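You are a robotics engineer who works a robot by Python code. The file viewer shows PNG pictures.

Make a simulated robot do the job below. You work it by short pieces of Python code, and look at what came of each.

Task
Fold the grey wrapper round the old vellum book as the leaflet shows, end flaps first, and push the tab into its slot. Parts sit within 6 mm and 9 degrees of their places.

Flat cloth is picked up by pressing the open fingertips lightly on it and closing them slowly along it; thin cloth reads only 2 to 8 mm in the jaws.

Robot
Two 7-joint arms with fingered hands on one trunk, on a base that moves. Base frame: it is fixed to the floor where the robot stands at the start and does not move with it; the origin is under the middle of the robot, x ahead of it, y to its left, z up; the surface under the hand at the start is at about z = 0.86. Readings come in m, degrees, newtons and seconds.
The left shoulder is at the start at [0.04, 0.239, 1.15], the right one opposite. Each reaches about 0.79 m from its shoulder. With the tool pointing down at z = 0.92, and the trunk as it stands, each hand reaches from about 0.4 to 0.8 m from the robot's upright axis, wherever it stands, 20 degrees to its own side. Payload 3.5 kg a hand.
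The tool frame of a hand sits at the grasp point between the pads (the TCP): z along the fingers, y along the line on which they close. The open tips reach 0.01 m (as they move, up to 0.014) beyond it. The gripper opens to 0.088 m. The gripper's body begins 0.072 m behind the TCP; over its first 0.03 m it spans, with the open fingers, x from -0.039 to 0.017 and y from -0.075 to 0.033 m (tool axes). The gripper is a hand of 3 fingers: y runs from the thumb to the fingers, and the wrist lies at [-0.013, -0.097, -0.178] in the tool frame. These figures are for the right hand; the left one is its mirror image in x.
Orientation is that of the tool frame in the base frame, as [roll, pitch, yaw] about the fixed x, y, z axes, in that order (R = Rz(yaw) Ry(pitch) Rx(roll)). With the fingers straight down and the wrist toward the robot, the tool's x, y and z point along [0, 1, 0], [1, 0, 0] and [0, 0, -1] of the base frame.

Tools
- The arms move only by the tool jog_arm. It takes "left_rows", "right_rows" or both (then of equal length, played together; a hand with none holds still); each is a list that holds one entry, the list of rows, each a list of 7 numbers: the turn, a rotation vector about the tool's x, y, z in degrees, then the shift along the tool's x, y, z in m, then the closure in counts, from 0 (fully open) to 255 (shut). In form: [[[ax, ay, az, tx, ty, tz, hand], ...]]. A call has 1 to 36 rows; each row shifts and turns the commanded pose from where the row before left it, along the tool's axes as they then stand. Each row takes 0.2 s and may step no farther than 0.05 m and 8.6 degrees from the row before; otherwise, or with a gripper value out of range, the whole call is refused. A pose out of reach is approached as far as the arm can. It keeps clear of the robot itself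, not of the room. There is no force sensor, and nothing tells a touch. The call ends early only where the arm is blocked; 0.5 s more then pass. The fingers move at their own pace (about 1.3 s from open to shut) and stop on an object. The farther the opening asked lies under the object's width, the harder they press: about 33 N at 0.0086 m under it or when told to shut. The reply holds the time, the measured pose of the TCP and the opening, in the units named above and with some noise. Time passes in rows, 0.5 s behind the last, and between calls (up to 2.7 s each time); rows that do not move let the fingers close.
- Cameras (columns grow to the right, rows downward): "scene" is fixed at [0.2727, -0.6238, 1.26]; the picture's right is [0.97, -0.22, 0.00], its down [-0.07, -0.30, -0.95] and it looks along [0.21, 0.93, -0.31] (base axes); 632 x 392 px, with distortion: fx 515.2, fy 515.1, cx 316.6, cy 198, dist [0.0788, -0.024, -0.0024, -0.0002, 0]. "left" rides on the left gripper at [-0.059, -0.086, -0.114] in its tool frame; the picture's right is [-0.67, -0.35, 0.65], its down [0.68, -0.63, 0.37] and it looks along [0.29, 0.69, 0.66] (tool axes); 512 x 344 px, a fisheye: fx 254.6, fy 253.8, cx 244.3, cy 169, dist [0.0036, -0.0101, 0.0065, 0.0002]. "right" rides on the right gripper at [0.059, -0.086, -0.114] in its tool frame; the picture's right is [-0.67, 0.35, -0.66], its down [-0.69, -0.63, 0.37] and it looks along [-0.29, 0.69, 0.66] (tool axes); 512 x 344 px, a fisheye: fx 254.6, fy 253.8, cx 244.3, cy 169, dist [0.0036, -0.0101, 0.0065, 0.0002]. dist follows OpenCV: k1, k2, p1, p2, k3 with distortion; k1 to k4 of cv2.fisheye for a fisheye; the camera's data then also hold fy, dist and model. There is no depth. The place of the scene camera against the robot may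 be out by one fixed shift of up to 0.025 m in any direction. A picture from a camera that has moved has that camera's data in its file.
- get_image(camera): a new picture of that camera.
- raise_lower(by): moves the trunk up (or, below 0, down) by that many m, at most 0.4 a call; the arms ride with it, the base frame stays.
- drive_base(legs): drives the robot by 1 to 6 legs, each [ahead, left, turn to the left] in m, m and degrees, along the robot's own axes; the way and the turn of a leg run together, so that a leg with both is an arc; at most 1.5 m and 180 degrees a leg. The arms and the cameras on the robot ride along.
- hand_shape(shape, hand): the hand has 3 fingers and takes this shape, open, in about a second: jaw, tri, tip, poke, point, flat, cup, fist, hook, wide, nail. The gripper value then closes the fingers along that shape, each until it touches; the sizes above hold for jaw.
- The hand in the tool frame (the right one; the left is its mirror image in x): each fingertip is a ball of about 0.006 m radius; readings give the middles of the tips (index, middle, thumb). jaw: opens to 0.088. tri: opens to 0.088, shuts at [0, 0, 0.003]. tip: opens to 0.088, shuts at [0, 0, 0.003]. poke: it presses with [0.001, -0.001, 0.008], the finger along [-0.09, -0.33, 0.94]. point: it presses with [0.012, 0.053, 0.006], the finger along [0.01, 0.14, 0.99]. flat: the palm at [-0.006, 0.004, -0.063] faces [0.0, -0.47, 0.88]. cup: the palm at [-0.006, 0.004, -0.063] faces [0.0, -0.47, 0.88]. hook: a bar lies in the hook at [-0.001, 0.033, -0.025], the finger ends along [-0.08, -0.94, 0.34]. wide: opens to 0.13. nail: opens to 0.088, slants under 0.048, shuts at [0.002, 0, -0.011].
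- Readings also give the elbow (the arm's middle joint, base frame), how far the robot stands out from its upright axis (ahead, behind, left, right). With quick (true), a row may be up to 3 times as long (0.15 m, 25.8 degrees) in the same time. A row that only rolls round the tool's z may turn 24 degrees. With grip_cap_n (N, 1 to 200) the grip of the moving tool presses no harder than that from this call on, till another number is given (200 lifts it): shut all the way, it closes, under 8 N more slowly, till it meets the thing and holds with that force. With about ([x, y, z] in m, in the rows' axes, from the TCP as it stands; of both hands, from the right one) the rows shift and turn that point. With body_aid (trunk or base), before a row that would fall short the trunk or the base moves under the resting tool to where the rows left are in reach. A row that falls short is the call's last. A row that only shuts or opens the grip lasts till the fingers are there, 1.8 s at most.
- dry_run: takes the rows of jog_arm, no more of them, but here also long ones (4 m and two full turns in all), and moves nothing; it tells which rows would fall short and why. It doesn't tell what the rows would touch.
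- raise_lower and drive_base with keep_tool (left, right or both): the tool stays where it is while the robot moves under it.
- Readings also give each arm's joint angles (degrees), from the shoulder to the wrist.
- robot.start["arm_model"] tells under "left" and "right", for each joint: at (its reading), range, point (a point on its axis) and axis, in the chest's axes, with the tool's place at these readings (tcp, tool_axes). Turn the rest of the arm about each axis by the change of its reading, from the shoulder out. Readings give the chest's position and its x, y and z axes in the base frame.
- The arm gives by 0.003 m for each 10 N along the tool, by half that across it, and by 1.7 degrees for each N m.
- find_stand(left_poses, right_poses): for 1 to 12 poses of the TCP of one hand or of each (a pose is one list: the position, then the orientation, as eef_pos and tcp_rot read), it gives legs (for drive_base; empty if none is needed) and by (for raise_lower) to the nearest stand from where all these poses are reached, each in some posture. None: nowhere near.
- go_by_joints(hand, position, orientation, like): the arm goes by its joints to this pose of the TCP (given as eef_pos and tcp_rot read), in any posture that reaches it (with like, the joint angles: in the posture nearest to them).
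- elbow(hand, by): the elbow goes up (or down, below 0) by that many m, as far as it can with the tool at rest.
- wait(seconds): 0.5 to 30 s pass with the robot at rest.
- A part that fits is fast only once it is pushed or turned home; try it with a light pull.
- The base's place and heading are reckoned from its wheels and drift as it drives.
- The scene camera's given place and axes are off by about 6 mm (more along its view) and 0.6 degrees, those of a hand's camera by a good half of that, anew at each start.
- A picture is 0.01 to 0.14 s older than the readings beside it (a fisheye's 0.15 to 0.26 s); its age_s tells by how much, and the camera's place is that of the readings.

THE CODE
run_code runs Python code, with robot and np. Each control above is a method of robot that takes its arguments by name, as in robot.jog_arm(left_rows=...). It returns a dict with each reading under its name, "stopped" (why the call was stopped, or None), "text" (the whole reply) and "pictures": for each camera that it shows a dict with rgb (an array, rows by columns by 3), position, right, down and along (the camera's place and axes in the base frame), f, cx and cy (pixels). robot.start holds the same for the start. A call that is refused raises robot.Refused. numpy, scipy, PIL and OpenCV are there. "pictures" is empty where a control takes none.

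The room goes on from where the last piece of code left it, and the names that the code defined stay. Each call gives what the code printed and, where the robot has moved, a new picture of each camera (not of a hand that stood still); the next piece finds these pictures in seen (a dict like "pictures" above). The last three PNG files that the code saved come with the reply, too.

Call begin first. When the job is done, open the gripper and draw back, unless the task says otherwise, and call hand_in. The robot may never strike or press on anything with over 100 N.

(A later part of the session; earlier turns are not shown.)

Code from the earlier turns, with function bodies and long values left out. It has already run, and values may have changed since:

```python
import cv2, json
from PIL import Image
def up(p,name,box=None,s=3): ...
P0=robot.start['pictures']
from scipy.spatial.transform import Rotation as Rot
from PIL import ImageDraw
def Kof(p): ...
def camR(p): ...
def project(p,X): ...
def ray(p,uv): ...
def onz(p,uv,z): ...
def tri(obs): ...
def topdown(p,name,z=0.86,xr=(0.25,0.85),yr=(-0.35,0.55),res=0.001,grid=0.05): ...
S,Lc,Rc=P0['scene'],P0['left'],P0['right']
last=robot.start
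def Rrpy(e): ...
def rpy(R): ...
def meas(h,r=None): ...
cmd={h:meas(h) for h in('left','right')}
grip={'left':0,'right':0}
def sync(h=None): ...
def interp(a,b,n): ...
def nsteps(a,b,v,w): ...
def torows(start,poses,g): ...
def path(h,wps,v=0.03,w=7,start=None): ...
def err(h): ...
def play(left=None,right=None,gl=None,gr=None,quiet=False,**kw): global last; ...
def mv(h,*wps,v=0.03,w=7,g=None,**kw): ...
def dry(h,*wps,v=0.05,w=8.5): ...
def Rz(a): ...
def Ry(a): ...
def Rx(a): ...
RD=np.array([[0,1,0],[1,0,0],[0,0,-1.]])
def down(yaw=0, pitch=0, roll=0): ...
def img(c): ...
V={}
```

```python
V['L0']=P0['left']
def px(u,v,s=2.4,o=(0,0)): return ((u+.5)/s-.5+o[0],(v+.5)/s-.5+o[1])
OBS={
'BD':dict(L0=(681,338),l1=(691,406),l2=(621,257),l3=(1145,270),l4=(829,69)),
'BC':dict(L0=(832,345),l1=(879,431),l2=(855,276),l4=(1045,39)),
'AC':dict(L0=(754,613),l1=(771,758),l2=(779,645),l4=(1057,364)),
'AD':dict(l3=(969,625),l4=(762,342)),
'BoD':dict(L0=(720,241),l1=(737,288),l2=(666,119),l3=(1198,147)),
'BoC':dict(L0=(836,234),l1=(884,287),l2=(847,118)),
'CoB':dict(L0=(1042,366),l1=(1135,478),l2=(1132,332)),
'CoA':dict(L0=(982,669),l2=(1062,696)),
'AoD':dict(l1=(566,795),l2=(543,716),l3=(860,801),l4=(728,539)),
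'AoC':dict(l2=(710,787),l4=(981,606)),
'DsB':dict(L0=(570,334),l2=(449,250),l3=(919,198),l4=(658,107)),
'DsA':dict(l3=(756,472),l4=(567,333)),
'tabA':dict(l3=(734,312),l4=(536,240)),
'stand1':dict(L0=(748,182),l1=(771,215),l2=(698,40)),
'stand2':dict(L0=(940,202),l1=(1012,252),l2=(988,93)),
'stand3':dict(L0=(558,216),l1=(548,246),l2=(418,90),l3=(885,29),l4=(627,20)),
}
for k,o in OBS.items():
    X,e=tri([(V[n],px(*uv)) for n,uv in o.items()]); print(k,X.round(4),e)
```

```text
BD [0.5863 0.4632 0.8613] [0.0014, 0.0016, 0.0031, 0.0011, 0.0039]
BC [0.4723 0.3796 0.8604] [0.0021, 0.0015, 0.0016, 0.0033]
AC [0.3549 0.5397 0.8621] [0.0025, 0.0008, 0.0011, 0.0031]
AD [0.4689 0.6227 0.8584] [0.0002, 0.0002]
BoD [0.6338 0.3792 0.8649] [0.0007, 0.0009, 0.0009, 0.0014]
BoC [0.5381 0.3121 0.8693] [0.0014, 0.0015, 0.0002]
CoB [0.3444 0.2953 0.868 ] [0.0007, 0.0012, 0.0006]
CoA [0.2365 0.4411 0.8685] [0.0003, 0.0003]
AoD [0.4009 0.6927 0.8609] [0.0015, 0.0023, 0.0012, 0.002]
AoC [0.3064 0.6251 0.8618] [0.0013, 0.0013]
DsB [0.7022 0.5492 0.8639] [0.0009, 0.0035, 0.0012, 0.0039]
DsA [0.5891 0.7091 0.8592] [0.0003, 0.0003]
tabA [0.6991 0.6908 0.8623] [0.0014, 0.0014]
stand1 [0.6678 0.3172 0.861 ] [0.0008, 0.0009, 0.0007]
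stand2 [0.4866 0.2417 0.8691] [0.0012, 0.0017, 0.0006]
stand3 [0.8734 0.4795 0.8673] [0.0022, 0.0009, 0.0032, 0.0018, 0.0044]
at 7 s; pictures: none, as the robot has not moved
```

```python
print('leaflet top right',tri([(S,(629,145)),(Rc,(336,88))]))
def look(c,name=None,wait=0.5):
    global last
    if wait: last=robot.wait(seconds=wait)
    r=robot.get_image(camera=c); p=dict(r['pictures'][c])
    if c!='scene':
        rr=r if c+'_eef_pos' in r else last
        p['tool']=meas(c,rr); p['hand']=c; p['tips']=rr.get(c+'_fingertips')
    if name: V[name]=p
    return p
look('left','l5'); print(err('left'))
for i,wp in enumerate([([0.38,0.05,1.08],down(0,0)),([0.40,0.0,1.06],down(20,-10)),([0.38,0.02,1.06],down(45,0))]):
    print(dry('right',wp))
```

```text
leaflet top right (array([ 0.80071092, -0.07834977,  1.1203428 ]), [0.0035, 0.0035])
(array([ 0.0009, -0.0021,  0.0044]), array([ 0.1, -0.2,  0.1]))
every row is in reach
right fingertips at the last pose, as now bent (base frame): [[0.428, 0.054, 1.08], [0.429, 0.04, 1.079], [0.329, 0.048, 1.08]]
every row is in reach
right fingertips at the last pose, as now bent (base frame): [[0.442, 0.02, 1.051], [0.448, 0.007, 1.05], [0.353, -0.018, 1.069]]
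every row is in reach
right fingertips at the last pose, as now bent (base frame): [[0.41, 0.057, 1.059], [0.421, 0.048, 1.059], [0.344, -0.017, 1.06]]
at 7 s; pictures: scene
```

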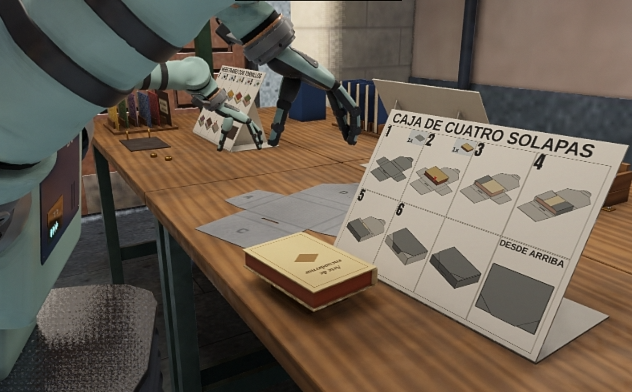

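```python
look('right','r0',wait=0)
for i,wp in enumerate([([0.38,0.05,1.08],down(0,0)),([0.40,0.0,1.06],down(20,-10)),([0.38,0.02,1.06],down(45,0))]):
    sync(); mv('right',wp); look('right','r%d'%(i+1)); print(err('right'),last['chest position'])
up(V['r1'],'a.png',s=2.4);up(V['r2'],'b.png',s=2.4);up(V['r3'],'c.png',s=2.4)
```

```text
right t 9.1 [0.3778, 0.0481, 1.0813] [-179.8, 0.1, 90.0] open 0.0875 err [-0.0022 -0.0019  0.0013] [-0.1  0.2 -0. ]
(array([-0.0023, -0.0019,  0.0015]), array([-0.1,  0.2, -0. ])) [0.0145, 0.0027, 1.1473]
right t 10.9 [0.4023, -0.0006, 1.0602] [-170.3, -0.4, 110.2] open 0.0875 err [ 0.0023 -0.0006  0.0002] [ 0.5 -0.1  0.2]
(array([ 0.0023, -0.0001,  0.0003]), array([ 0.5, -0.4, -0. ])) [0.0162, 0.0028, 1.1471]
right t 12.5 [0.3782, 0.0202, 1.0596] [-179.9, 0.1, 135.1] open 0.0875 err [-0.0018  0.0002 -0.0004] [-0.1 -0.   0.1]
(array([-0.0017,  0.0005, -0.0005]), array([-0.1,  0.1, -0. ])) [0.0146, 0.0017, 1.147]
at 13 s; pictures: scene, right, a.png, b.png, c.png
```

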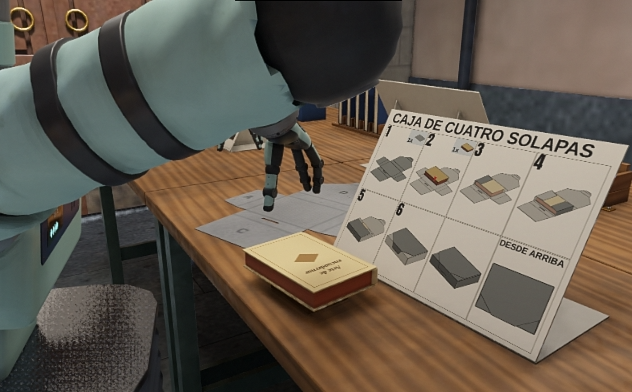

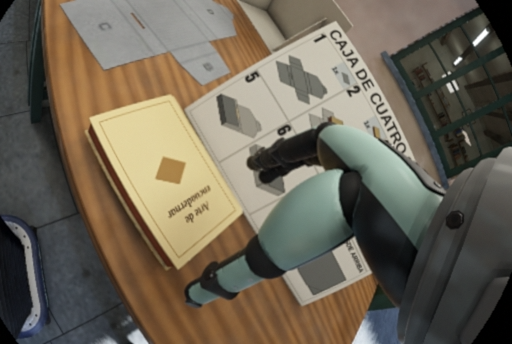

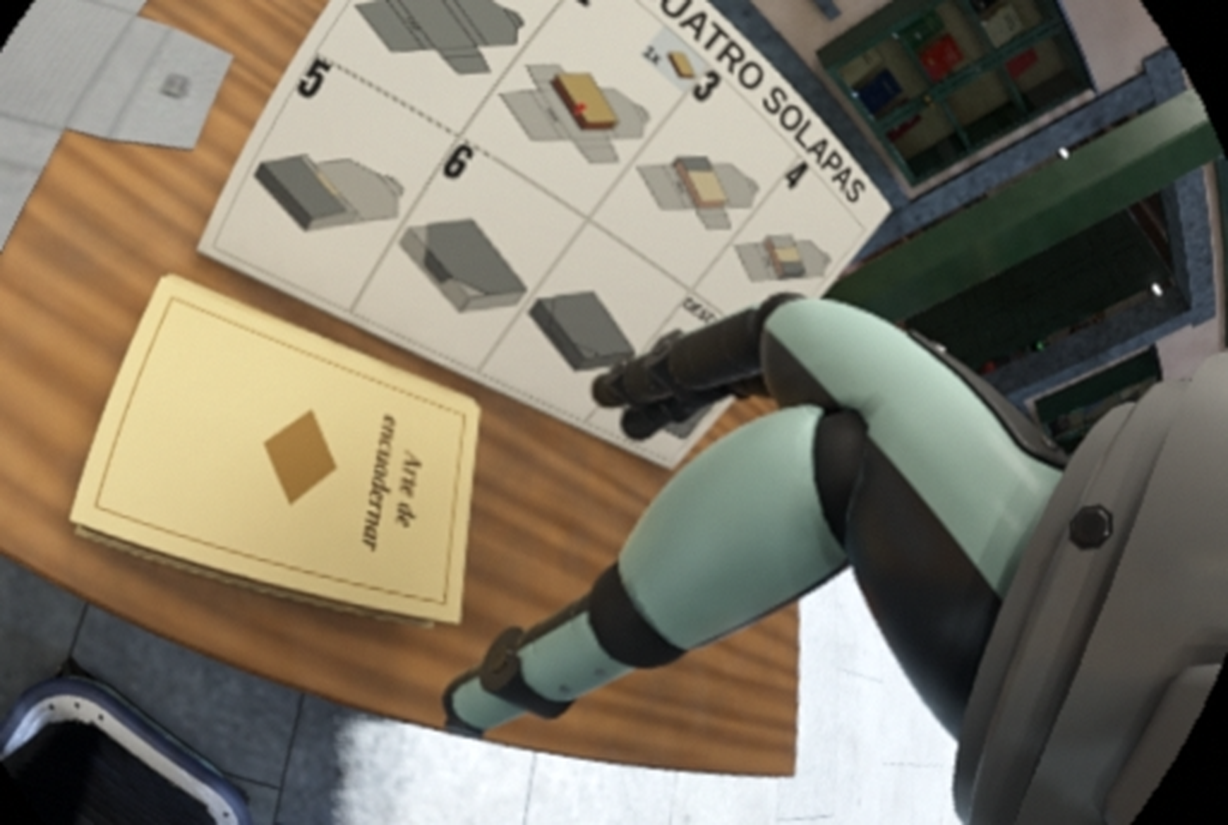

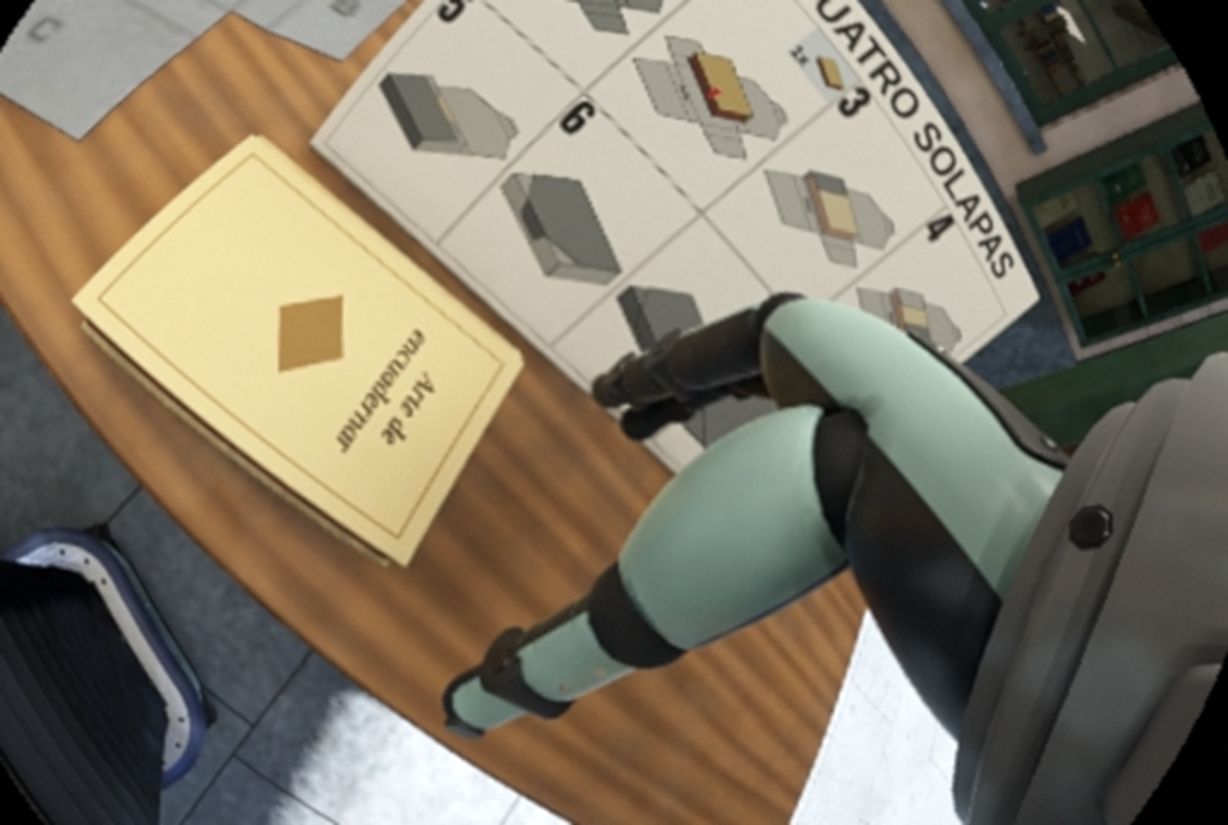

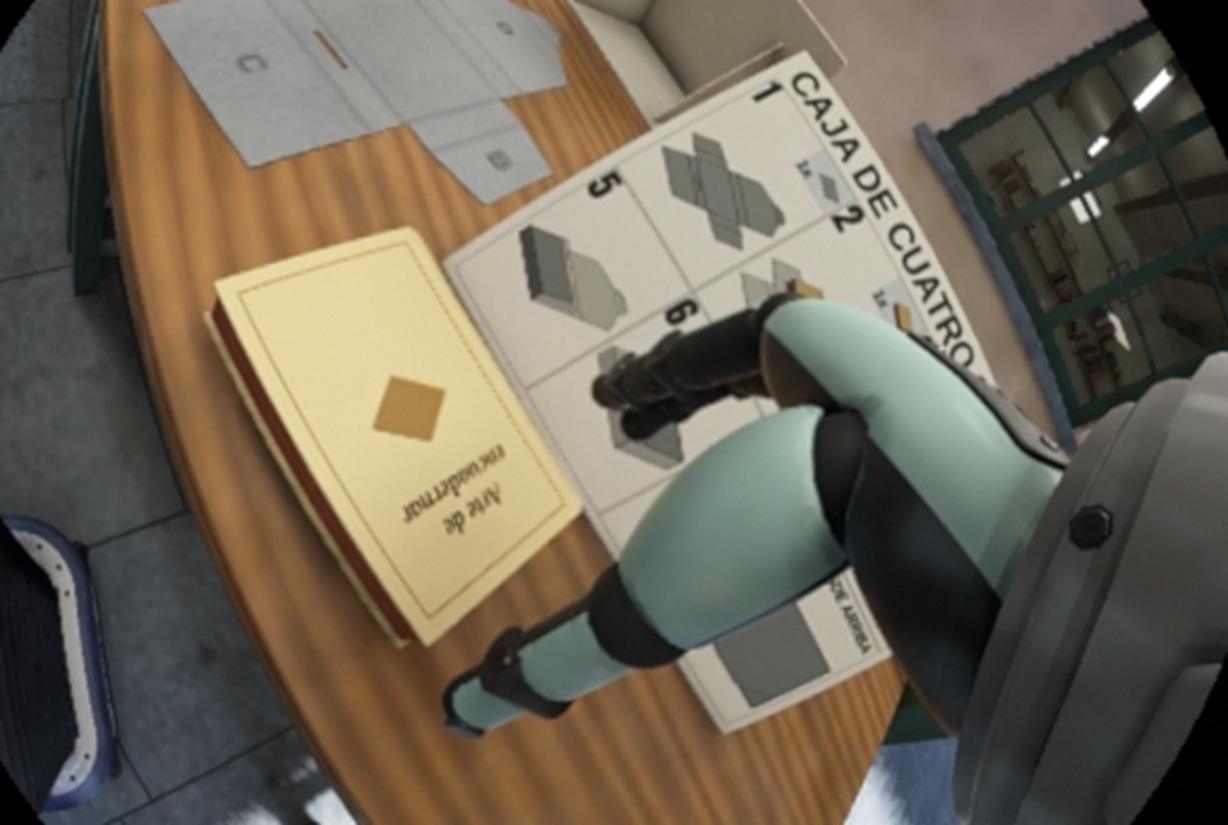

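```python
from scipy.optimize import least_squares
V['S']=P0['scene']; V['R0']=P0['right']
for n in ['L0','l1','l2','l3','l4']: V[n]['hand']='left'
V['R0']['hand']='right'; V['S']['hand']='scene'
OB={}
def add(view,d,s=2.4,o=(0,0)):
    for k,uv in d.items(): OB.setdefault(k,{})[view]=px(*uv,s=s,o=o)
for k,o in OBS.items():
    for n,uv in o.items(): add(n,{k:uv})
add('R0',dict(fsb=(116,476),fst=(503,624),fft=(457,878),ffb=(14,742),ds=(286,618),dt=(315,694),df=(253,743),db=(220,663),oft=(475,908),stand2=(172,402),LBR=(857,697),LTR=(1180,308),BoD=(240,126),BoC=(177,263),BD=(112,73)),3.5)
add('r1',dict(fsb=(173,296),fst=(467,415),fft=(445,604),ffb=(98,508),ds=(311,409),dt=(337,465),df=(292,505),db=(263,444),oft=(460,623),ofb=(70,519),osb=(166,275),ost=(481,405),stand2=(197,249),LBR=(673,468),LTR=(891,209),BoD=(233,55),BoC=(194,149),BC=(64,130),BD=(138,11)))
add('r2',dict(fsb=(251,154),fst=(504,366),fft=(397,538),ffb=(99,299),ds=(343,295),dt=(343,357),df=(278,372),db=(279,306),oft=(405,566),ofb=(73,299),osb=(254,135),ost=(522,358),stand2=(310,143),LTR=(1039,299),BoC=(342,61),BC=(233,12),CoB=(78,140)))
add('r3',dict(fsb=(406,242),fst=(564,505),fft=(430,614),ffb=(238,293),ds=(445,381),dt=(431,441),df=(373,431),db=(391,375),oft=(426,645),ofb=(215,282),osb=(410,226),ost=(583,507),stand2=(443,263),LBR=(726,733),LTL=(806,51),BoC=(486,204),BoD=(552,175),BC=(407,124),BD=(503,99),CoB=(251,167),CoA=(144,11),DsB=(567,86)))
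add('S',dict(fst=(941,533),fft=(672,637),ffb=(352,451),ds=(692,469),dt=(673,509),df=(571,509),db=(596,469),oft=(672,665),ofb=(316,450),CoA=(76,345),AC=(330,247),AoC=(227,203),AoD=(386,150),AD=(530,181),DsA=(716,120),BC=(635,347)),5,(180,160))
add('S',dict(LTL=(287,36),LTR=(1236,182),LBR=(864,1048)),4,(320,100))
add('L0',dict(ds=(1075,69),dt=(1108,52),df=(1141,70),db=(1108,87),fsb=(1021,149),ffb=(1184,174)))
def corr(p,c):
    q=dict(p); R=camR(p); q['position']=p['position']+R@c[3:6]; R2=R@Rot.from_rotvec(c[:3]).as_matrix()
    q['right'],q['down'],q['along']=R2.T; return q
def BA(OB,pv=(0.0015,0.0007)):
    names=[k for k in OB if len(OB[k])>1]; views=sorted({v for k in names for v in OB[k]})
    X0=np.array([tri([(V[n],uv) for n,uv in OB[k].items()])[0] for k in names])
    cams=['left','right','scene']
    def unpack(x):
        C=dict(zip(cams,x[:18].reshape(3,6))); W=dict(zip(views,x[18:18+6*len(views)].reshape(-1,6))); return C,W,x[18+6*len(views):].reshape(-1,3)
    def f(x):
        C,W,X=unpack(x); r=[]
        for v in views:
            q=corr(V[v],C[V[v]['hand']]+W[v]); ii=[i for i,k in enumerate(names) if v in OB[k]]
            r.append(((project(q,X[ii])-np.array([OB[names[i]][v] for i in ii]))/0.5).ravel())
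            r.append(W[v]/np.repeat(pv,3))
        for c in cams: r.append(C[c]/(np.repeat([0.006,0.0035],3) if c!='scene' else np.repeat([0.012,0.02],3)))
        return np.concatenate(r)
    s=least_squares(f,np.r_[np.zeros(18+6*len(views)),X0.ravel()],loss='soft_l1',x_scale=0.001)
    C,W,X=unpack(s.x); print('rms',np.sqrt(np.mean(s.fun**2)))
    return C,W,dict(zip(names,X))
CAL,Wv,PT=BA(OB)
for c in CAL: print(c,np.degrees(CAL[c][:3]).round(2),CAL[c][3:].round(4))
for k in PT: print(k,PT[k].round(4))
dd=lambda a,b: round(float(np.linalg.norm(PT[a]-PT[b])),4)
print('book',dd('oft','ofb'),dd('ost','osb'),dd('oft','ost'),dd('ofb','osb'),'base',dd('BD','BC'),dd('AD','AC'),dd('BC','AC'),dd('BD','AD'))
```

```text
rms 0.7591244981986824
left [-0.34  0.06  0.  ] [-0.0031 -0.0021  0.0022]
right [-0.07  0.38 -0.05] [ 0.0013 -0.0015 -0.0007]
scene [-0.19 -0.14  0.24] [-0.0042 -0.0128 -0.0267]
BD [0.5875 0.4665 0.8646]
BC [0.4746 0.3827 0.8628]
AC [0.3572 0.5416 0.8639]
AD [0.47   0.6251 0.864 ]
BoD [0.6355 0.382  0.8639]
BoC [0.5431 0.313  0.8642]
CoB [0.347  0.2958 0.8642]
CoA [0.2372 0.4425 0.8635]
AoD [0.4025 0.6941 0.8636]
AoC [0.3101 0.626  0.8631]
DsB [0.7041 0.5527 0.864 ]
DsA [0.5893 0.7114 0.8628]
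tabA [0.6974 0.6938 0.8664]
stand1 [0.6654 0.3215 0.864 ]
stand2 [0.4902 0.243  0.8666]
stand3 [0.8748 0.4839 0.8666]
fsb [0.4256 0.2051 0.9275]
fst [0.5029 0.0511 0.926 ]
fft [0.4068 0.0048 0.9264]
ffb [0.3306 0.1575 0.9266]
ds [0.4384 0.1166 0.926 ]
dt [0.4253 0.0883 0.926 ]
df [0.394  0.0933 0.9274]
db [0.4071 0.1219 0.927 ]
oft [ 0.4035 -0.008   0.9244]
LBR [ 0.6674 -0.143   0.8648]
LTR [ 0.8055 -0.0811  1.1285]
ofb [0.319  0.1632 0.9254]
osb [0.43   0.2166 0.9281]
ost [0.5136 0.049  0.9285]
LTL [0.6291 0.3056 1.1291]
book 0.191 0.1873 0.124 0.1232 base 0.1406 0.1403 0.1976 0.1974
at 13 s; pictures: none, as the robot has not moved
```

```python
def cal(p):
    h=p.get('hand','scene'); return corr(p,CAL[h])
def shape(h,s):
    global last
    last=robot.hand_shape(shape=s,hand=h); grip[h]=0
    print(h,s,last[h+'_opening'],last[h+'_fingertips'])
shape('right','wide'); shape('left','nail')
sync()
wp=([0.50,0.02,1.06],down(45,-10))
print(dry('right',([0.44,0.0,1.0],down(60,0))))
print(last['right_joint angles'],last['right_elbow'])
for g in [100,130,160,200,230,255]:
    play(left=[cmd['left']],gl=g,quiet=True); print(g,last['left_opening'],last['left_fingertips'])
    if g in (160,): p=look('left'); up(p,'a.png',(120,80,420,330),4)
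p=look('left'); up(p,'b.png',(120,80,420,330),4)
```

```text
right wide 0.1215 [[0.0045, 0.0704, -0.0097], [-0.0092, 0.0701, -0.0099], [-0.0011, -0.0704, -0.012]]
left nail 0.0861 [[0.0, 0.0477, 0.0024], [0.0079, -0.0034, -0.0367], [0.0001, -0.0501, 0.0008]]
every row is in reach
right fingertips at the last pose, as now bent (base frame): [[0.472, 0.064, 1.012], [0.484, 0.057, 1.011], [0.405, -0.061, 1.013]]
[113.4, 52.2, -79.6, 128.5, -123.6, 71.1, -134.3] [0.3319, -0.343, 1.279]
100 0.0546 [[-0.0007, 0.0329, -0.0074], [0.0076, -0.0031, -0.0393], [-0.0002, -0.0337, -0.0085]]
130 0.0419 [[0.0001, 0.0268, -0.0107], [0.0086, -0.0027, -0.0395], [0.0006, -0.0288, -0.0111]]
160 0.0326 [[-0.0004, 0.0221, -0.0108], [0.0068, -0.0027, -0.0405], [-0.0017, -0.0222, -0.0116]]
200 0.019 [[-0.0018, 0.0138, -0.0107], [0.0078, -0.0027, -0.0401], [-0.0025, -0.0158, -0.0108]]
230 0.0085 [[-0.0027, 0.0103, -0.0118], [0.008, -0.0027, -0.0386], [-0.002, -0.0111, -0.0112]]
255 0.0 [[-0.0035, 0.0028, -0.0108], [0.006, -0.0028, -0.0398], [-0.0022, -0.005, -0.0122]]
at 23 s; pictures: scene, right, left, a.png, b.png
```

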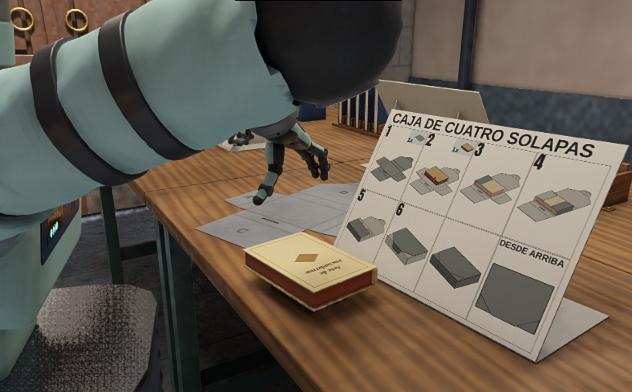

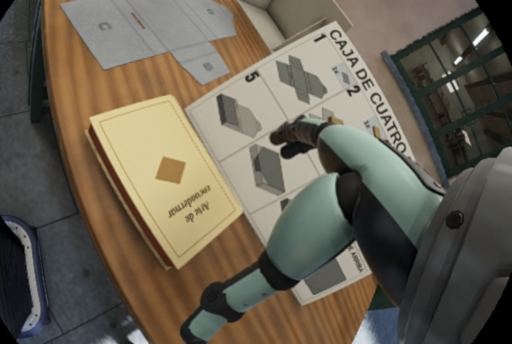

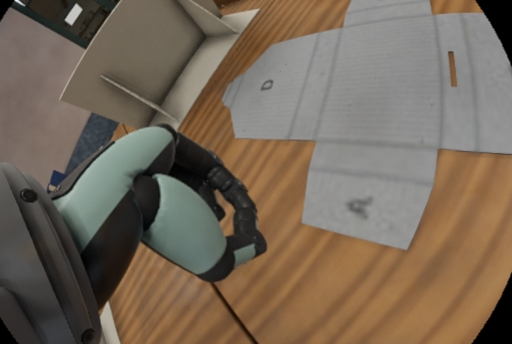

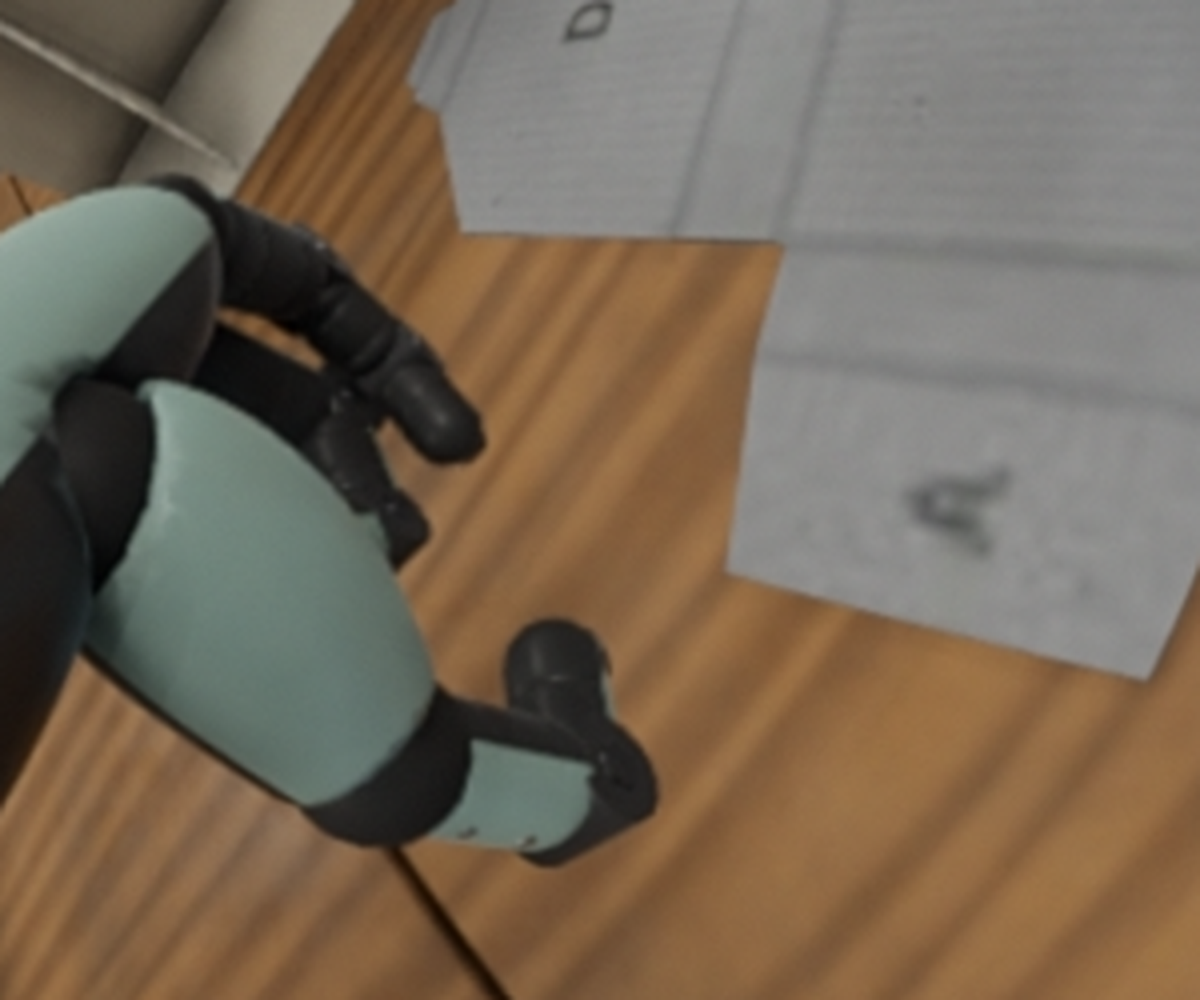

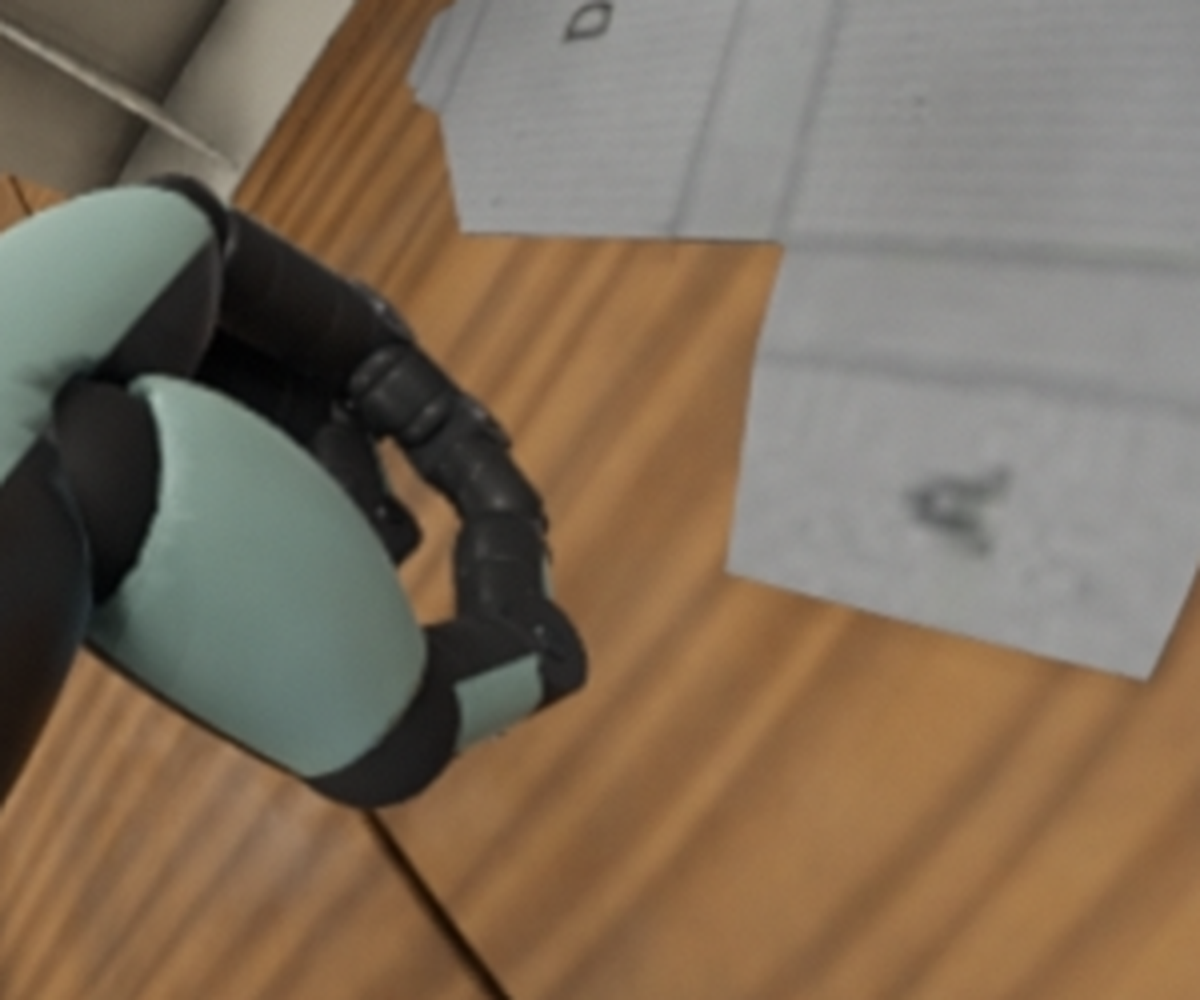

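```python
print(last['right_opening'],last['right_fingertips'])
def rect(p,O,ex,ey,xr,yr,res=0.00025,grid=0.01,lab=2):
    # image right = ex, image up = ey
    xs=np.arange(xr[0],xr[1],res); ys=np.arange(yr[1],yr[0],-res)
    X,Y=np.meshgrid(xs,ys); Pn=np.asarray(O)+X.reshape(-1,1)*np.asarray(ex)+Y.reshape(-1,1)*np.asarray(ey)
    uv=project(p,Pn).reshape(len(ys),len(xs),2).astype(np.float32)
    I=Image.fromarray(cv2.remap(np.asarray(p['rgb']).astype(np.uint8),uv[...,0],uv[...,1],cv2.INTER_CUBIC)); D=ImageDraw.Draw(I)
    if grid:
        for i in range(int(np.ceil(xr[0]/grid)),int(np.floor(xr[1]/grid))+1):
            c=(i*grid-xr[0])/res
            if i%lab==0: D.text((c-8,2),'%d'%round(i*grid*1000),fill=(255,0,255))
            for j in range(int(np.ceil(yr[0]/grid)),int(np.floor(yr[1]/grid))+1):
                r=(yr[1]-j*grid)/res; D.line([c-2,r,c+2,r],fill=(0,255,255)); D.line([c,r-2,c,r+2],fill=(0,255,255))
        for j in range(int(np.ceil(yr[0]/grid)),int(np.floor(yr[1]/grid))+1):
            if j%lab==0: D.text((2,(yr[1]-j*grid)/res-5),'%d'%round(j*grid*1000),fill=(255,0,255))
    return I
def cat(ims,name,axis=0):
    Image.fromarray(np.concatenate([np.asarray(i) for i in ims],axis)).save(name)
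def cv(n): return corr(V[n],CAL[V[n]['hand']]+Wv.get(n,0))
bO=np.mean([PT[k] for k in ['fsb','fst','fft','ffb']],0); by=Rz(26.5)[:,0]; bx=Rz(26.5-90)[:,0]; ez=np.array([0,0,1.])
print(bO)
cat([rect(cv(n),bO,bx,by,(-0.12,0.12),(-0.08,0.08)) for n in ['r1','r2']],'a.png')
cat([rect(cv('S'),bO+bx*0.0955,by,ez,(-0.09,0.09),(-0.07,0.02),res=0.0002),rect(cv('L0'),bO-bx*0.0955,by,ez,(-0.09,0.09),(-0.07,0.02),res=0.0002),rect(cv('l1'),bO-bx*0.0955,by,ez,(-0.09,0.09),(-0.07,0.02),res=0.0002)],'b.png')
```

```text
0.1289 [[0.0042, 0.0712, -0.0118], [-0.0084, 0.0708, -0.0117], [-0.0003, -0.0708, -0.013]]
[0.4164859  0.10462352 0.92662911]
at 23 s; pictures: a.png, b.png
```

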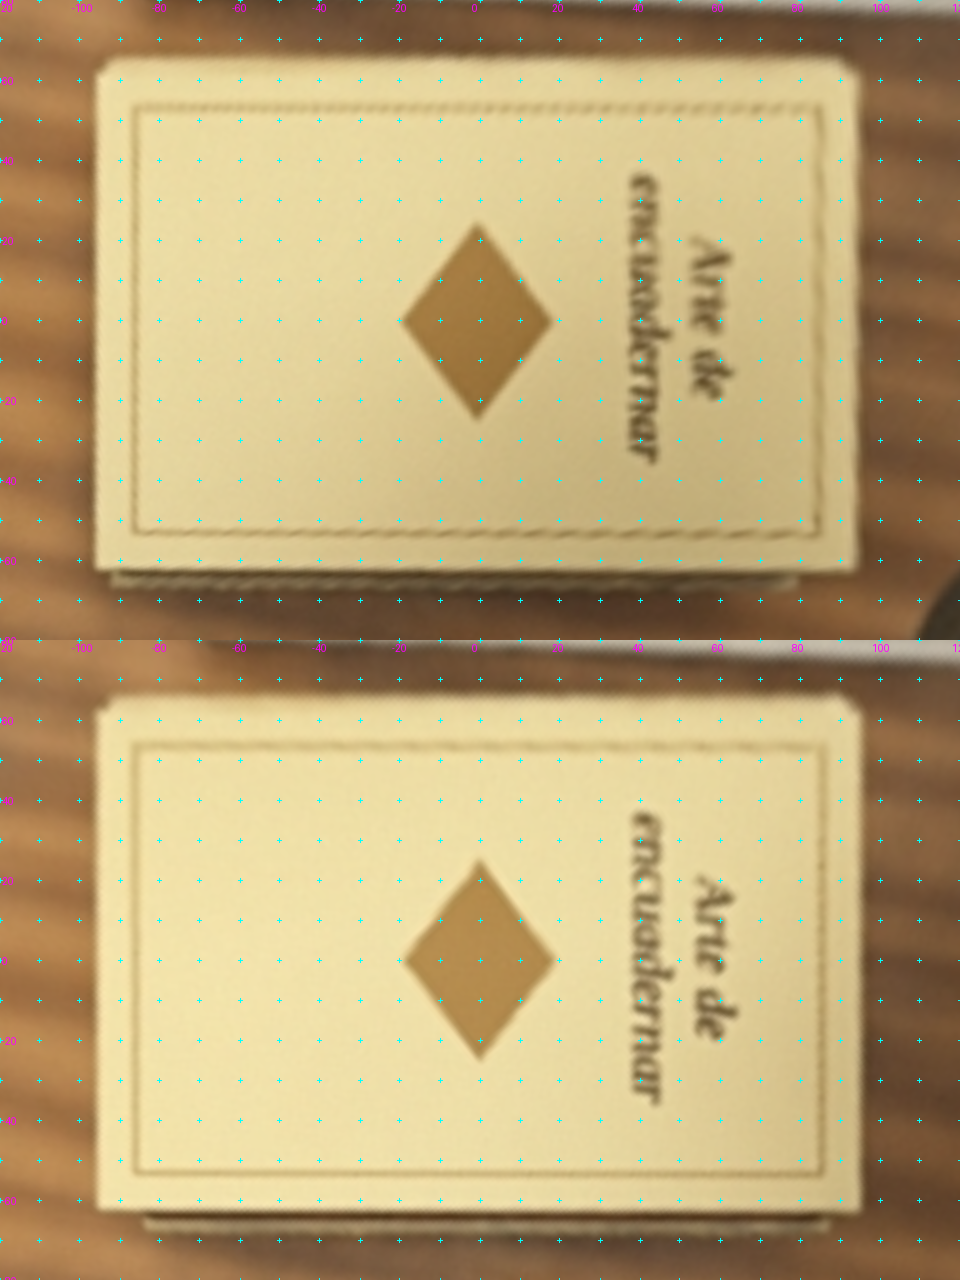

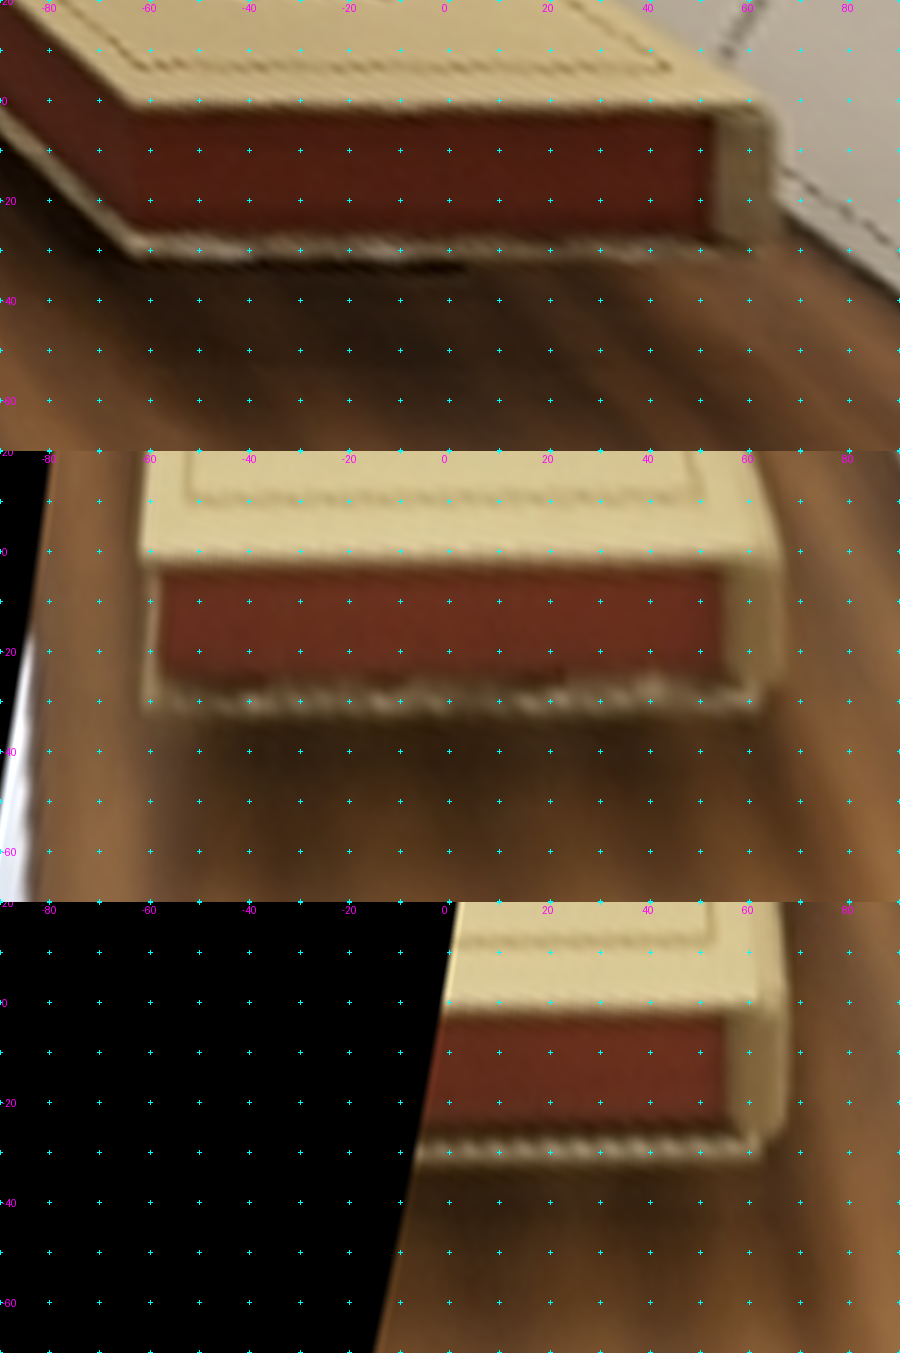

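```python
bC=bO+by*0.002
Rb=down(26.5)
wp=(bC+[0,0,0.03-0.0],Rb)
sync()
print(dry('right',(bC+[0,0,0.09],Rb),wp))
mv('right',(bC+[0,0,0.09],Rb)); sync(); mv('right',wp,v=0.02)
p=look('right','r4'); s=look('scene'); 
up(s,'a.png',(220,110,420,320),5); up(p,'b.png',s=2.4)
print(last['right_joint angles'],last['right_elbow'])
```

```text
every row is in reach
right fingertips at the last pose, as now bent (base frame): [[0.48, 0.142, 0.968], [0.487, 0.129, 0.967], [0.355, 0.074, 0.969]]
right t 24.2 [0.4202, 0.1038, 1.0144] [-179.7, 0.0, 116.7] open 0.1289 err [ 0.0019 -0.0017 -0.0022] [-0.1  0.3  0.2]
right t 25.3 [0.4175, 0.1065, 0.9568] [180.0, 0.3, 116.2] open 0.1289 err [-0.0008  0.001   0.0002] [-0.3 -0.1 -0.3]
[110.6, 26.1, -90.7, 109.9, -144.2, 79.4, -110.1] [0.3707, -0.2178, 1.2306]
at 26 s; pictures: scene, right, a.png, b.png
```

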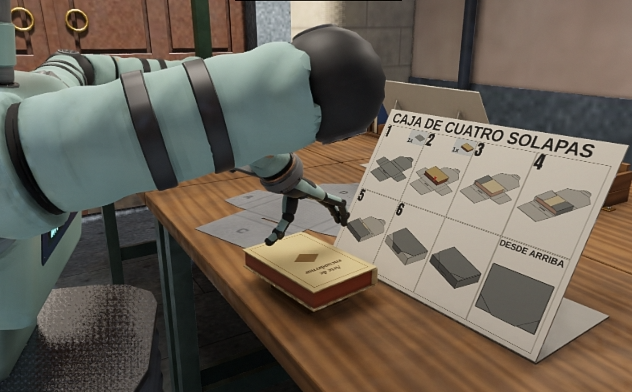

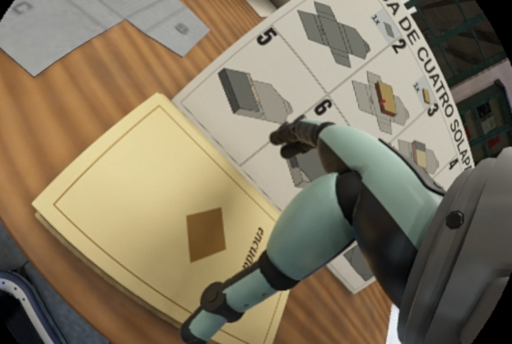

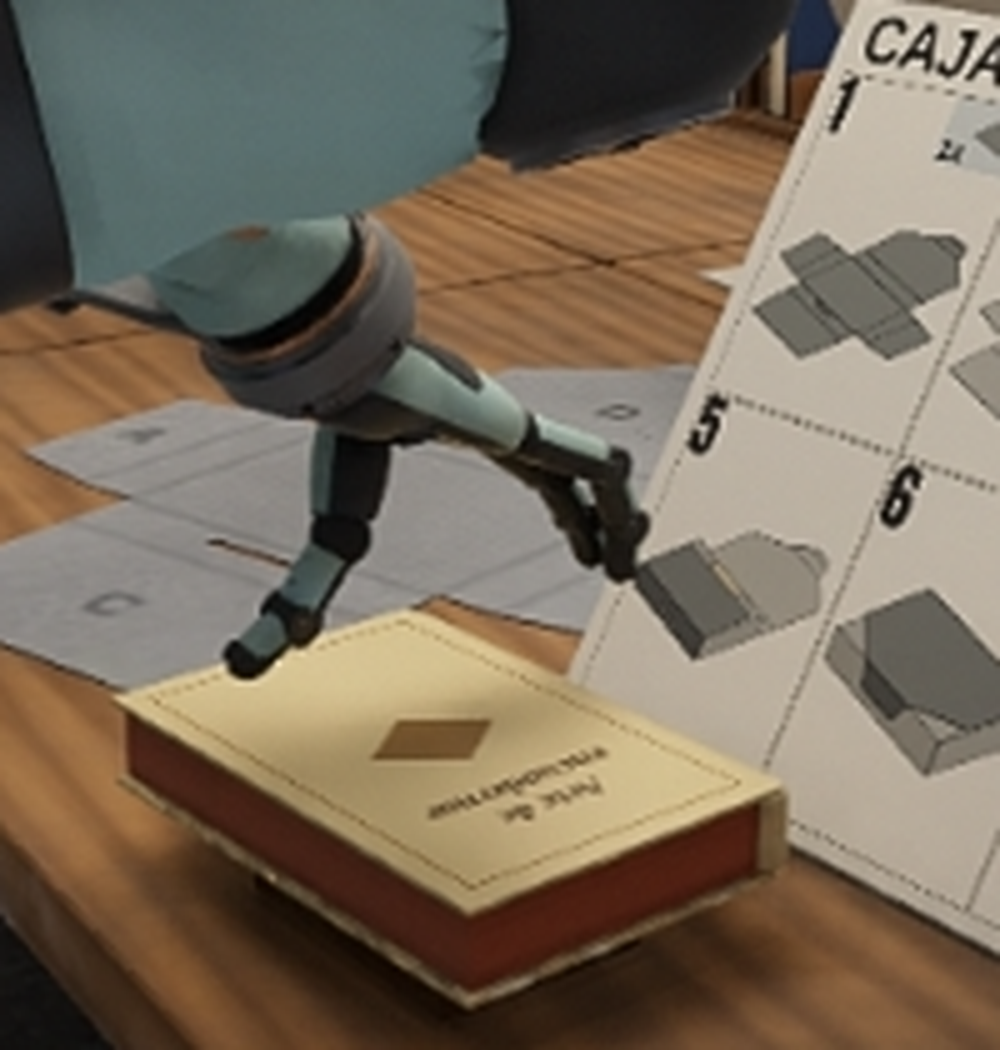

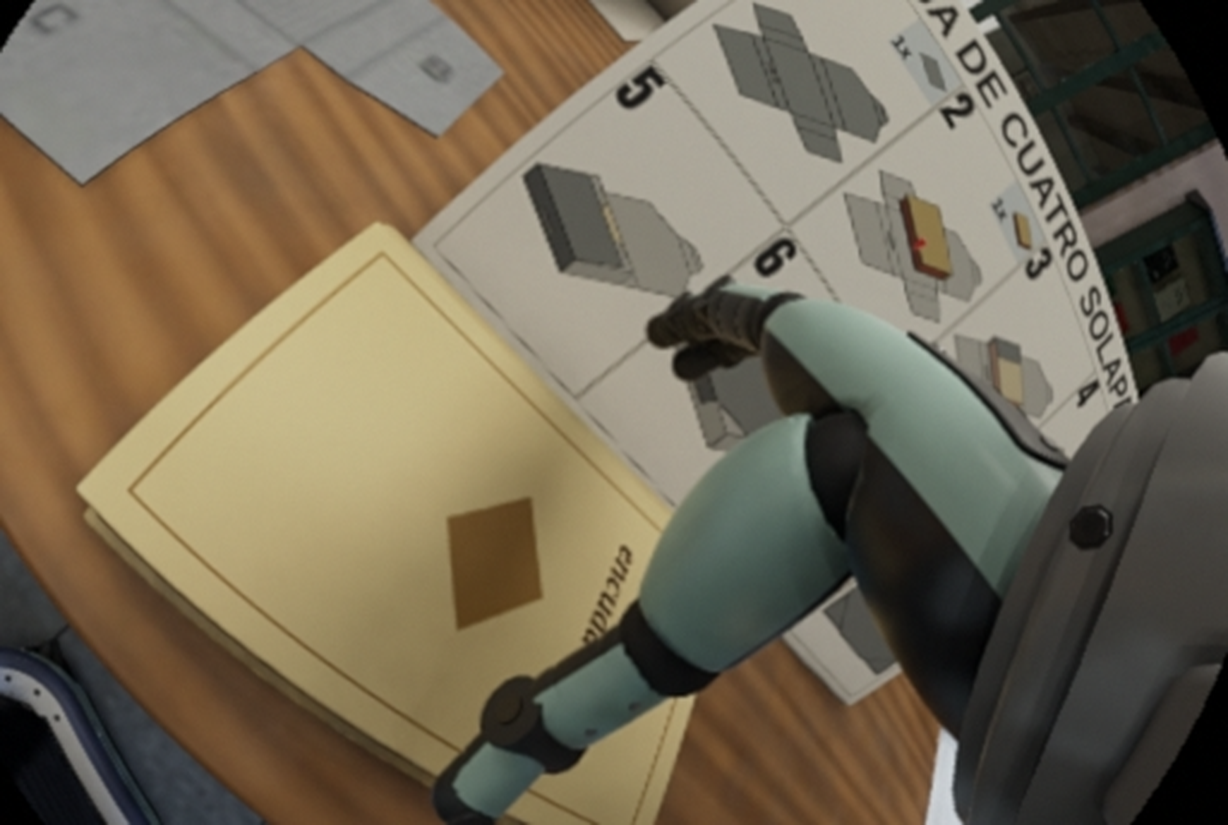

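```python
sync(); mv('right',(bC+[-0.03,-0.03,0.14],down(20)))
shape('right','jaw'); shape('left','jaw')
sync()
wp=([0.22,0.62,1.15],down(60,-10))
print(dry('left',([0.3,0.65,1.1],down(20,0)),wp))
mv('left',([0.3,0.65,1.1],down(20,0)),wp)
p=look('left','l6'); up(p,'a.png',s=2.4)
topdown(cal(p),'b.png',z=0.863,xr=(-0.2,1.0),yr=(0.1,1.5),res=0.0015,grid=0.1)
topdown(cv('S'),'c.png',z=0.863,xr=(-0.2,1.0),yr=(0.1,1.5),res=0.0015,grid=0.1)
```

```text
right t 29.8 [0.3882, 0.0752, 1.0698] [179.8, -0.4, 110.0] open 0.1289 err [-0.0001 -0.0003  0.0032] [ 0.4 -0.1 -0. ]
right jaw 0.0858 [[0.0048, 0.0496, 0.0017], [-0.0089, 0.0505, 0.0032], [-0.0005, -0.0508, 0.0003]]
left jaw 0.0818 [[-0.0046, 0.0483, 0.0026], [0.0085, 0.0464, 0.0044], [0.0001, -0.0474, 0.0022]]
every row is in reach
left fingertips at the last pose, as now bent (base frame): [[0.247, 0.66, 1.137], [0.234, 0.665, 1.137], [0.195, 0.58, 1.155]]
left t 34.4 [0.2189, 0.6216, 1.1494] [-169.8, -0.1, 150.0] open 0.082 err [-0.0011  0.0016 -0.0006] [-0.1  0.2  0. ]
at 35 s; pictures: scene, right, left, a.png, b.png, c.png
```

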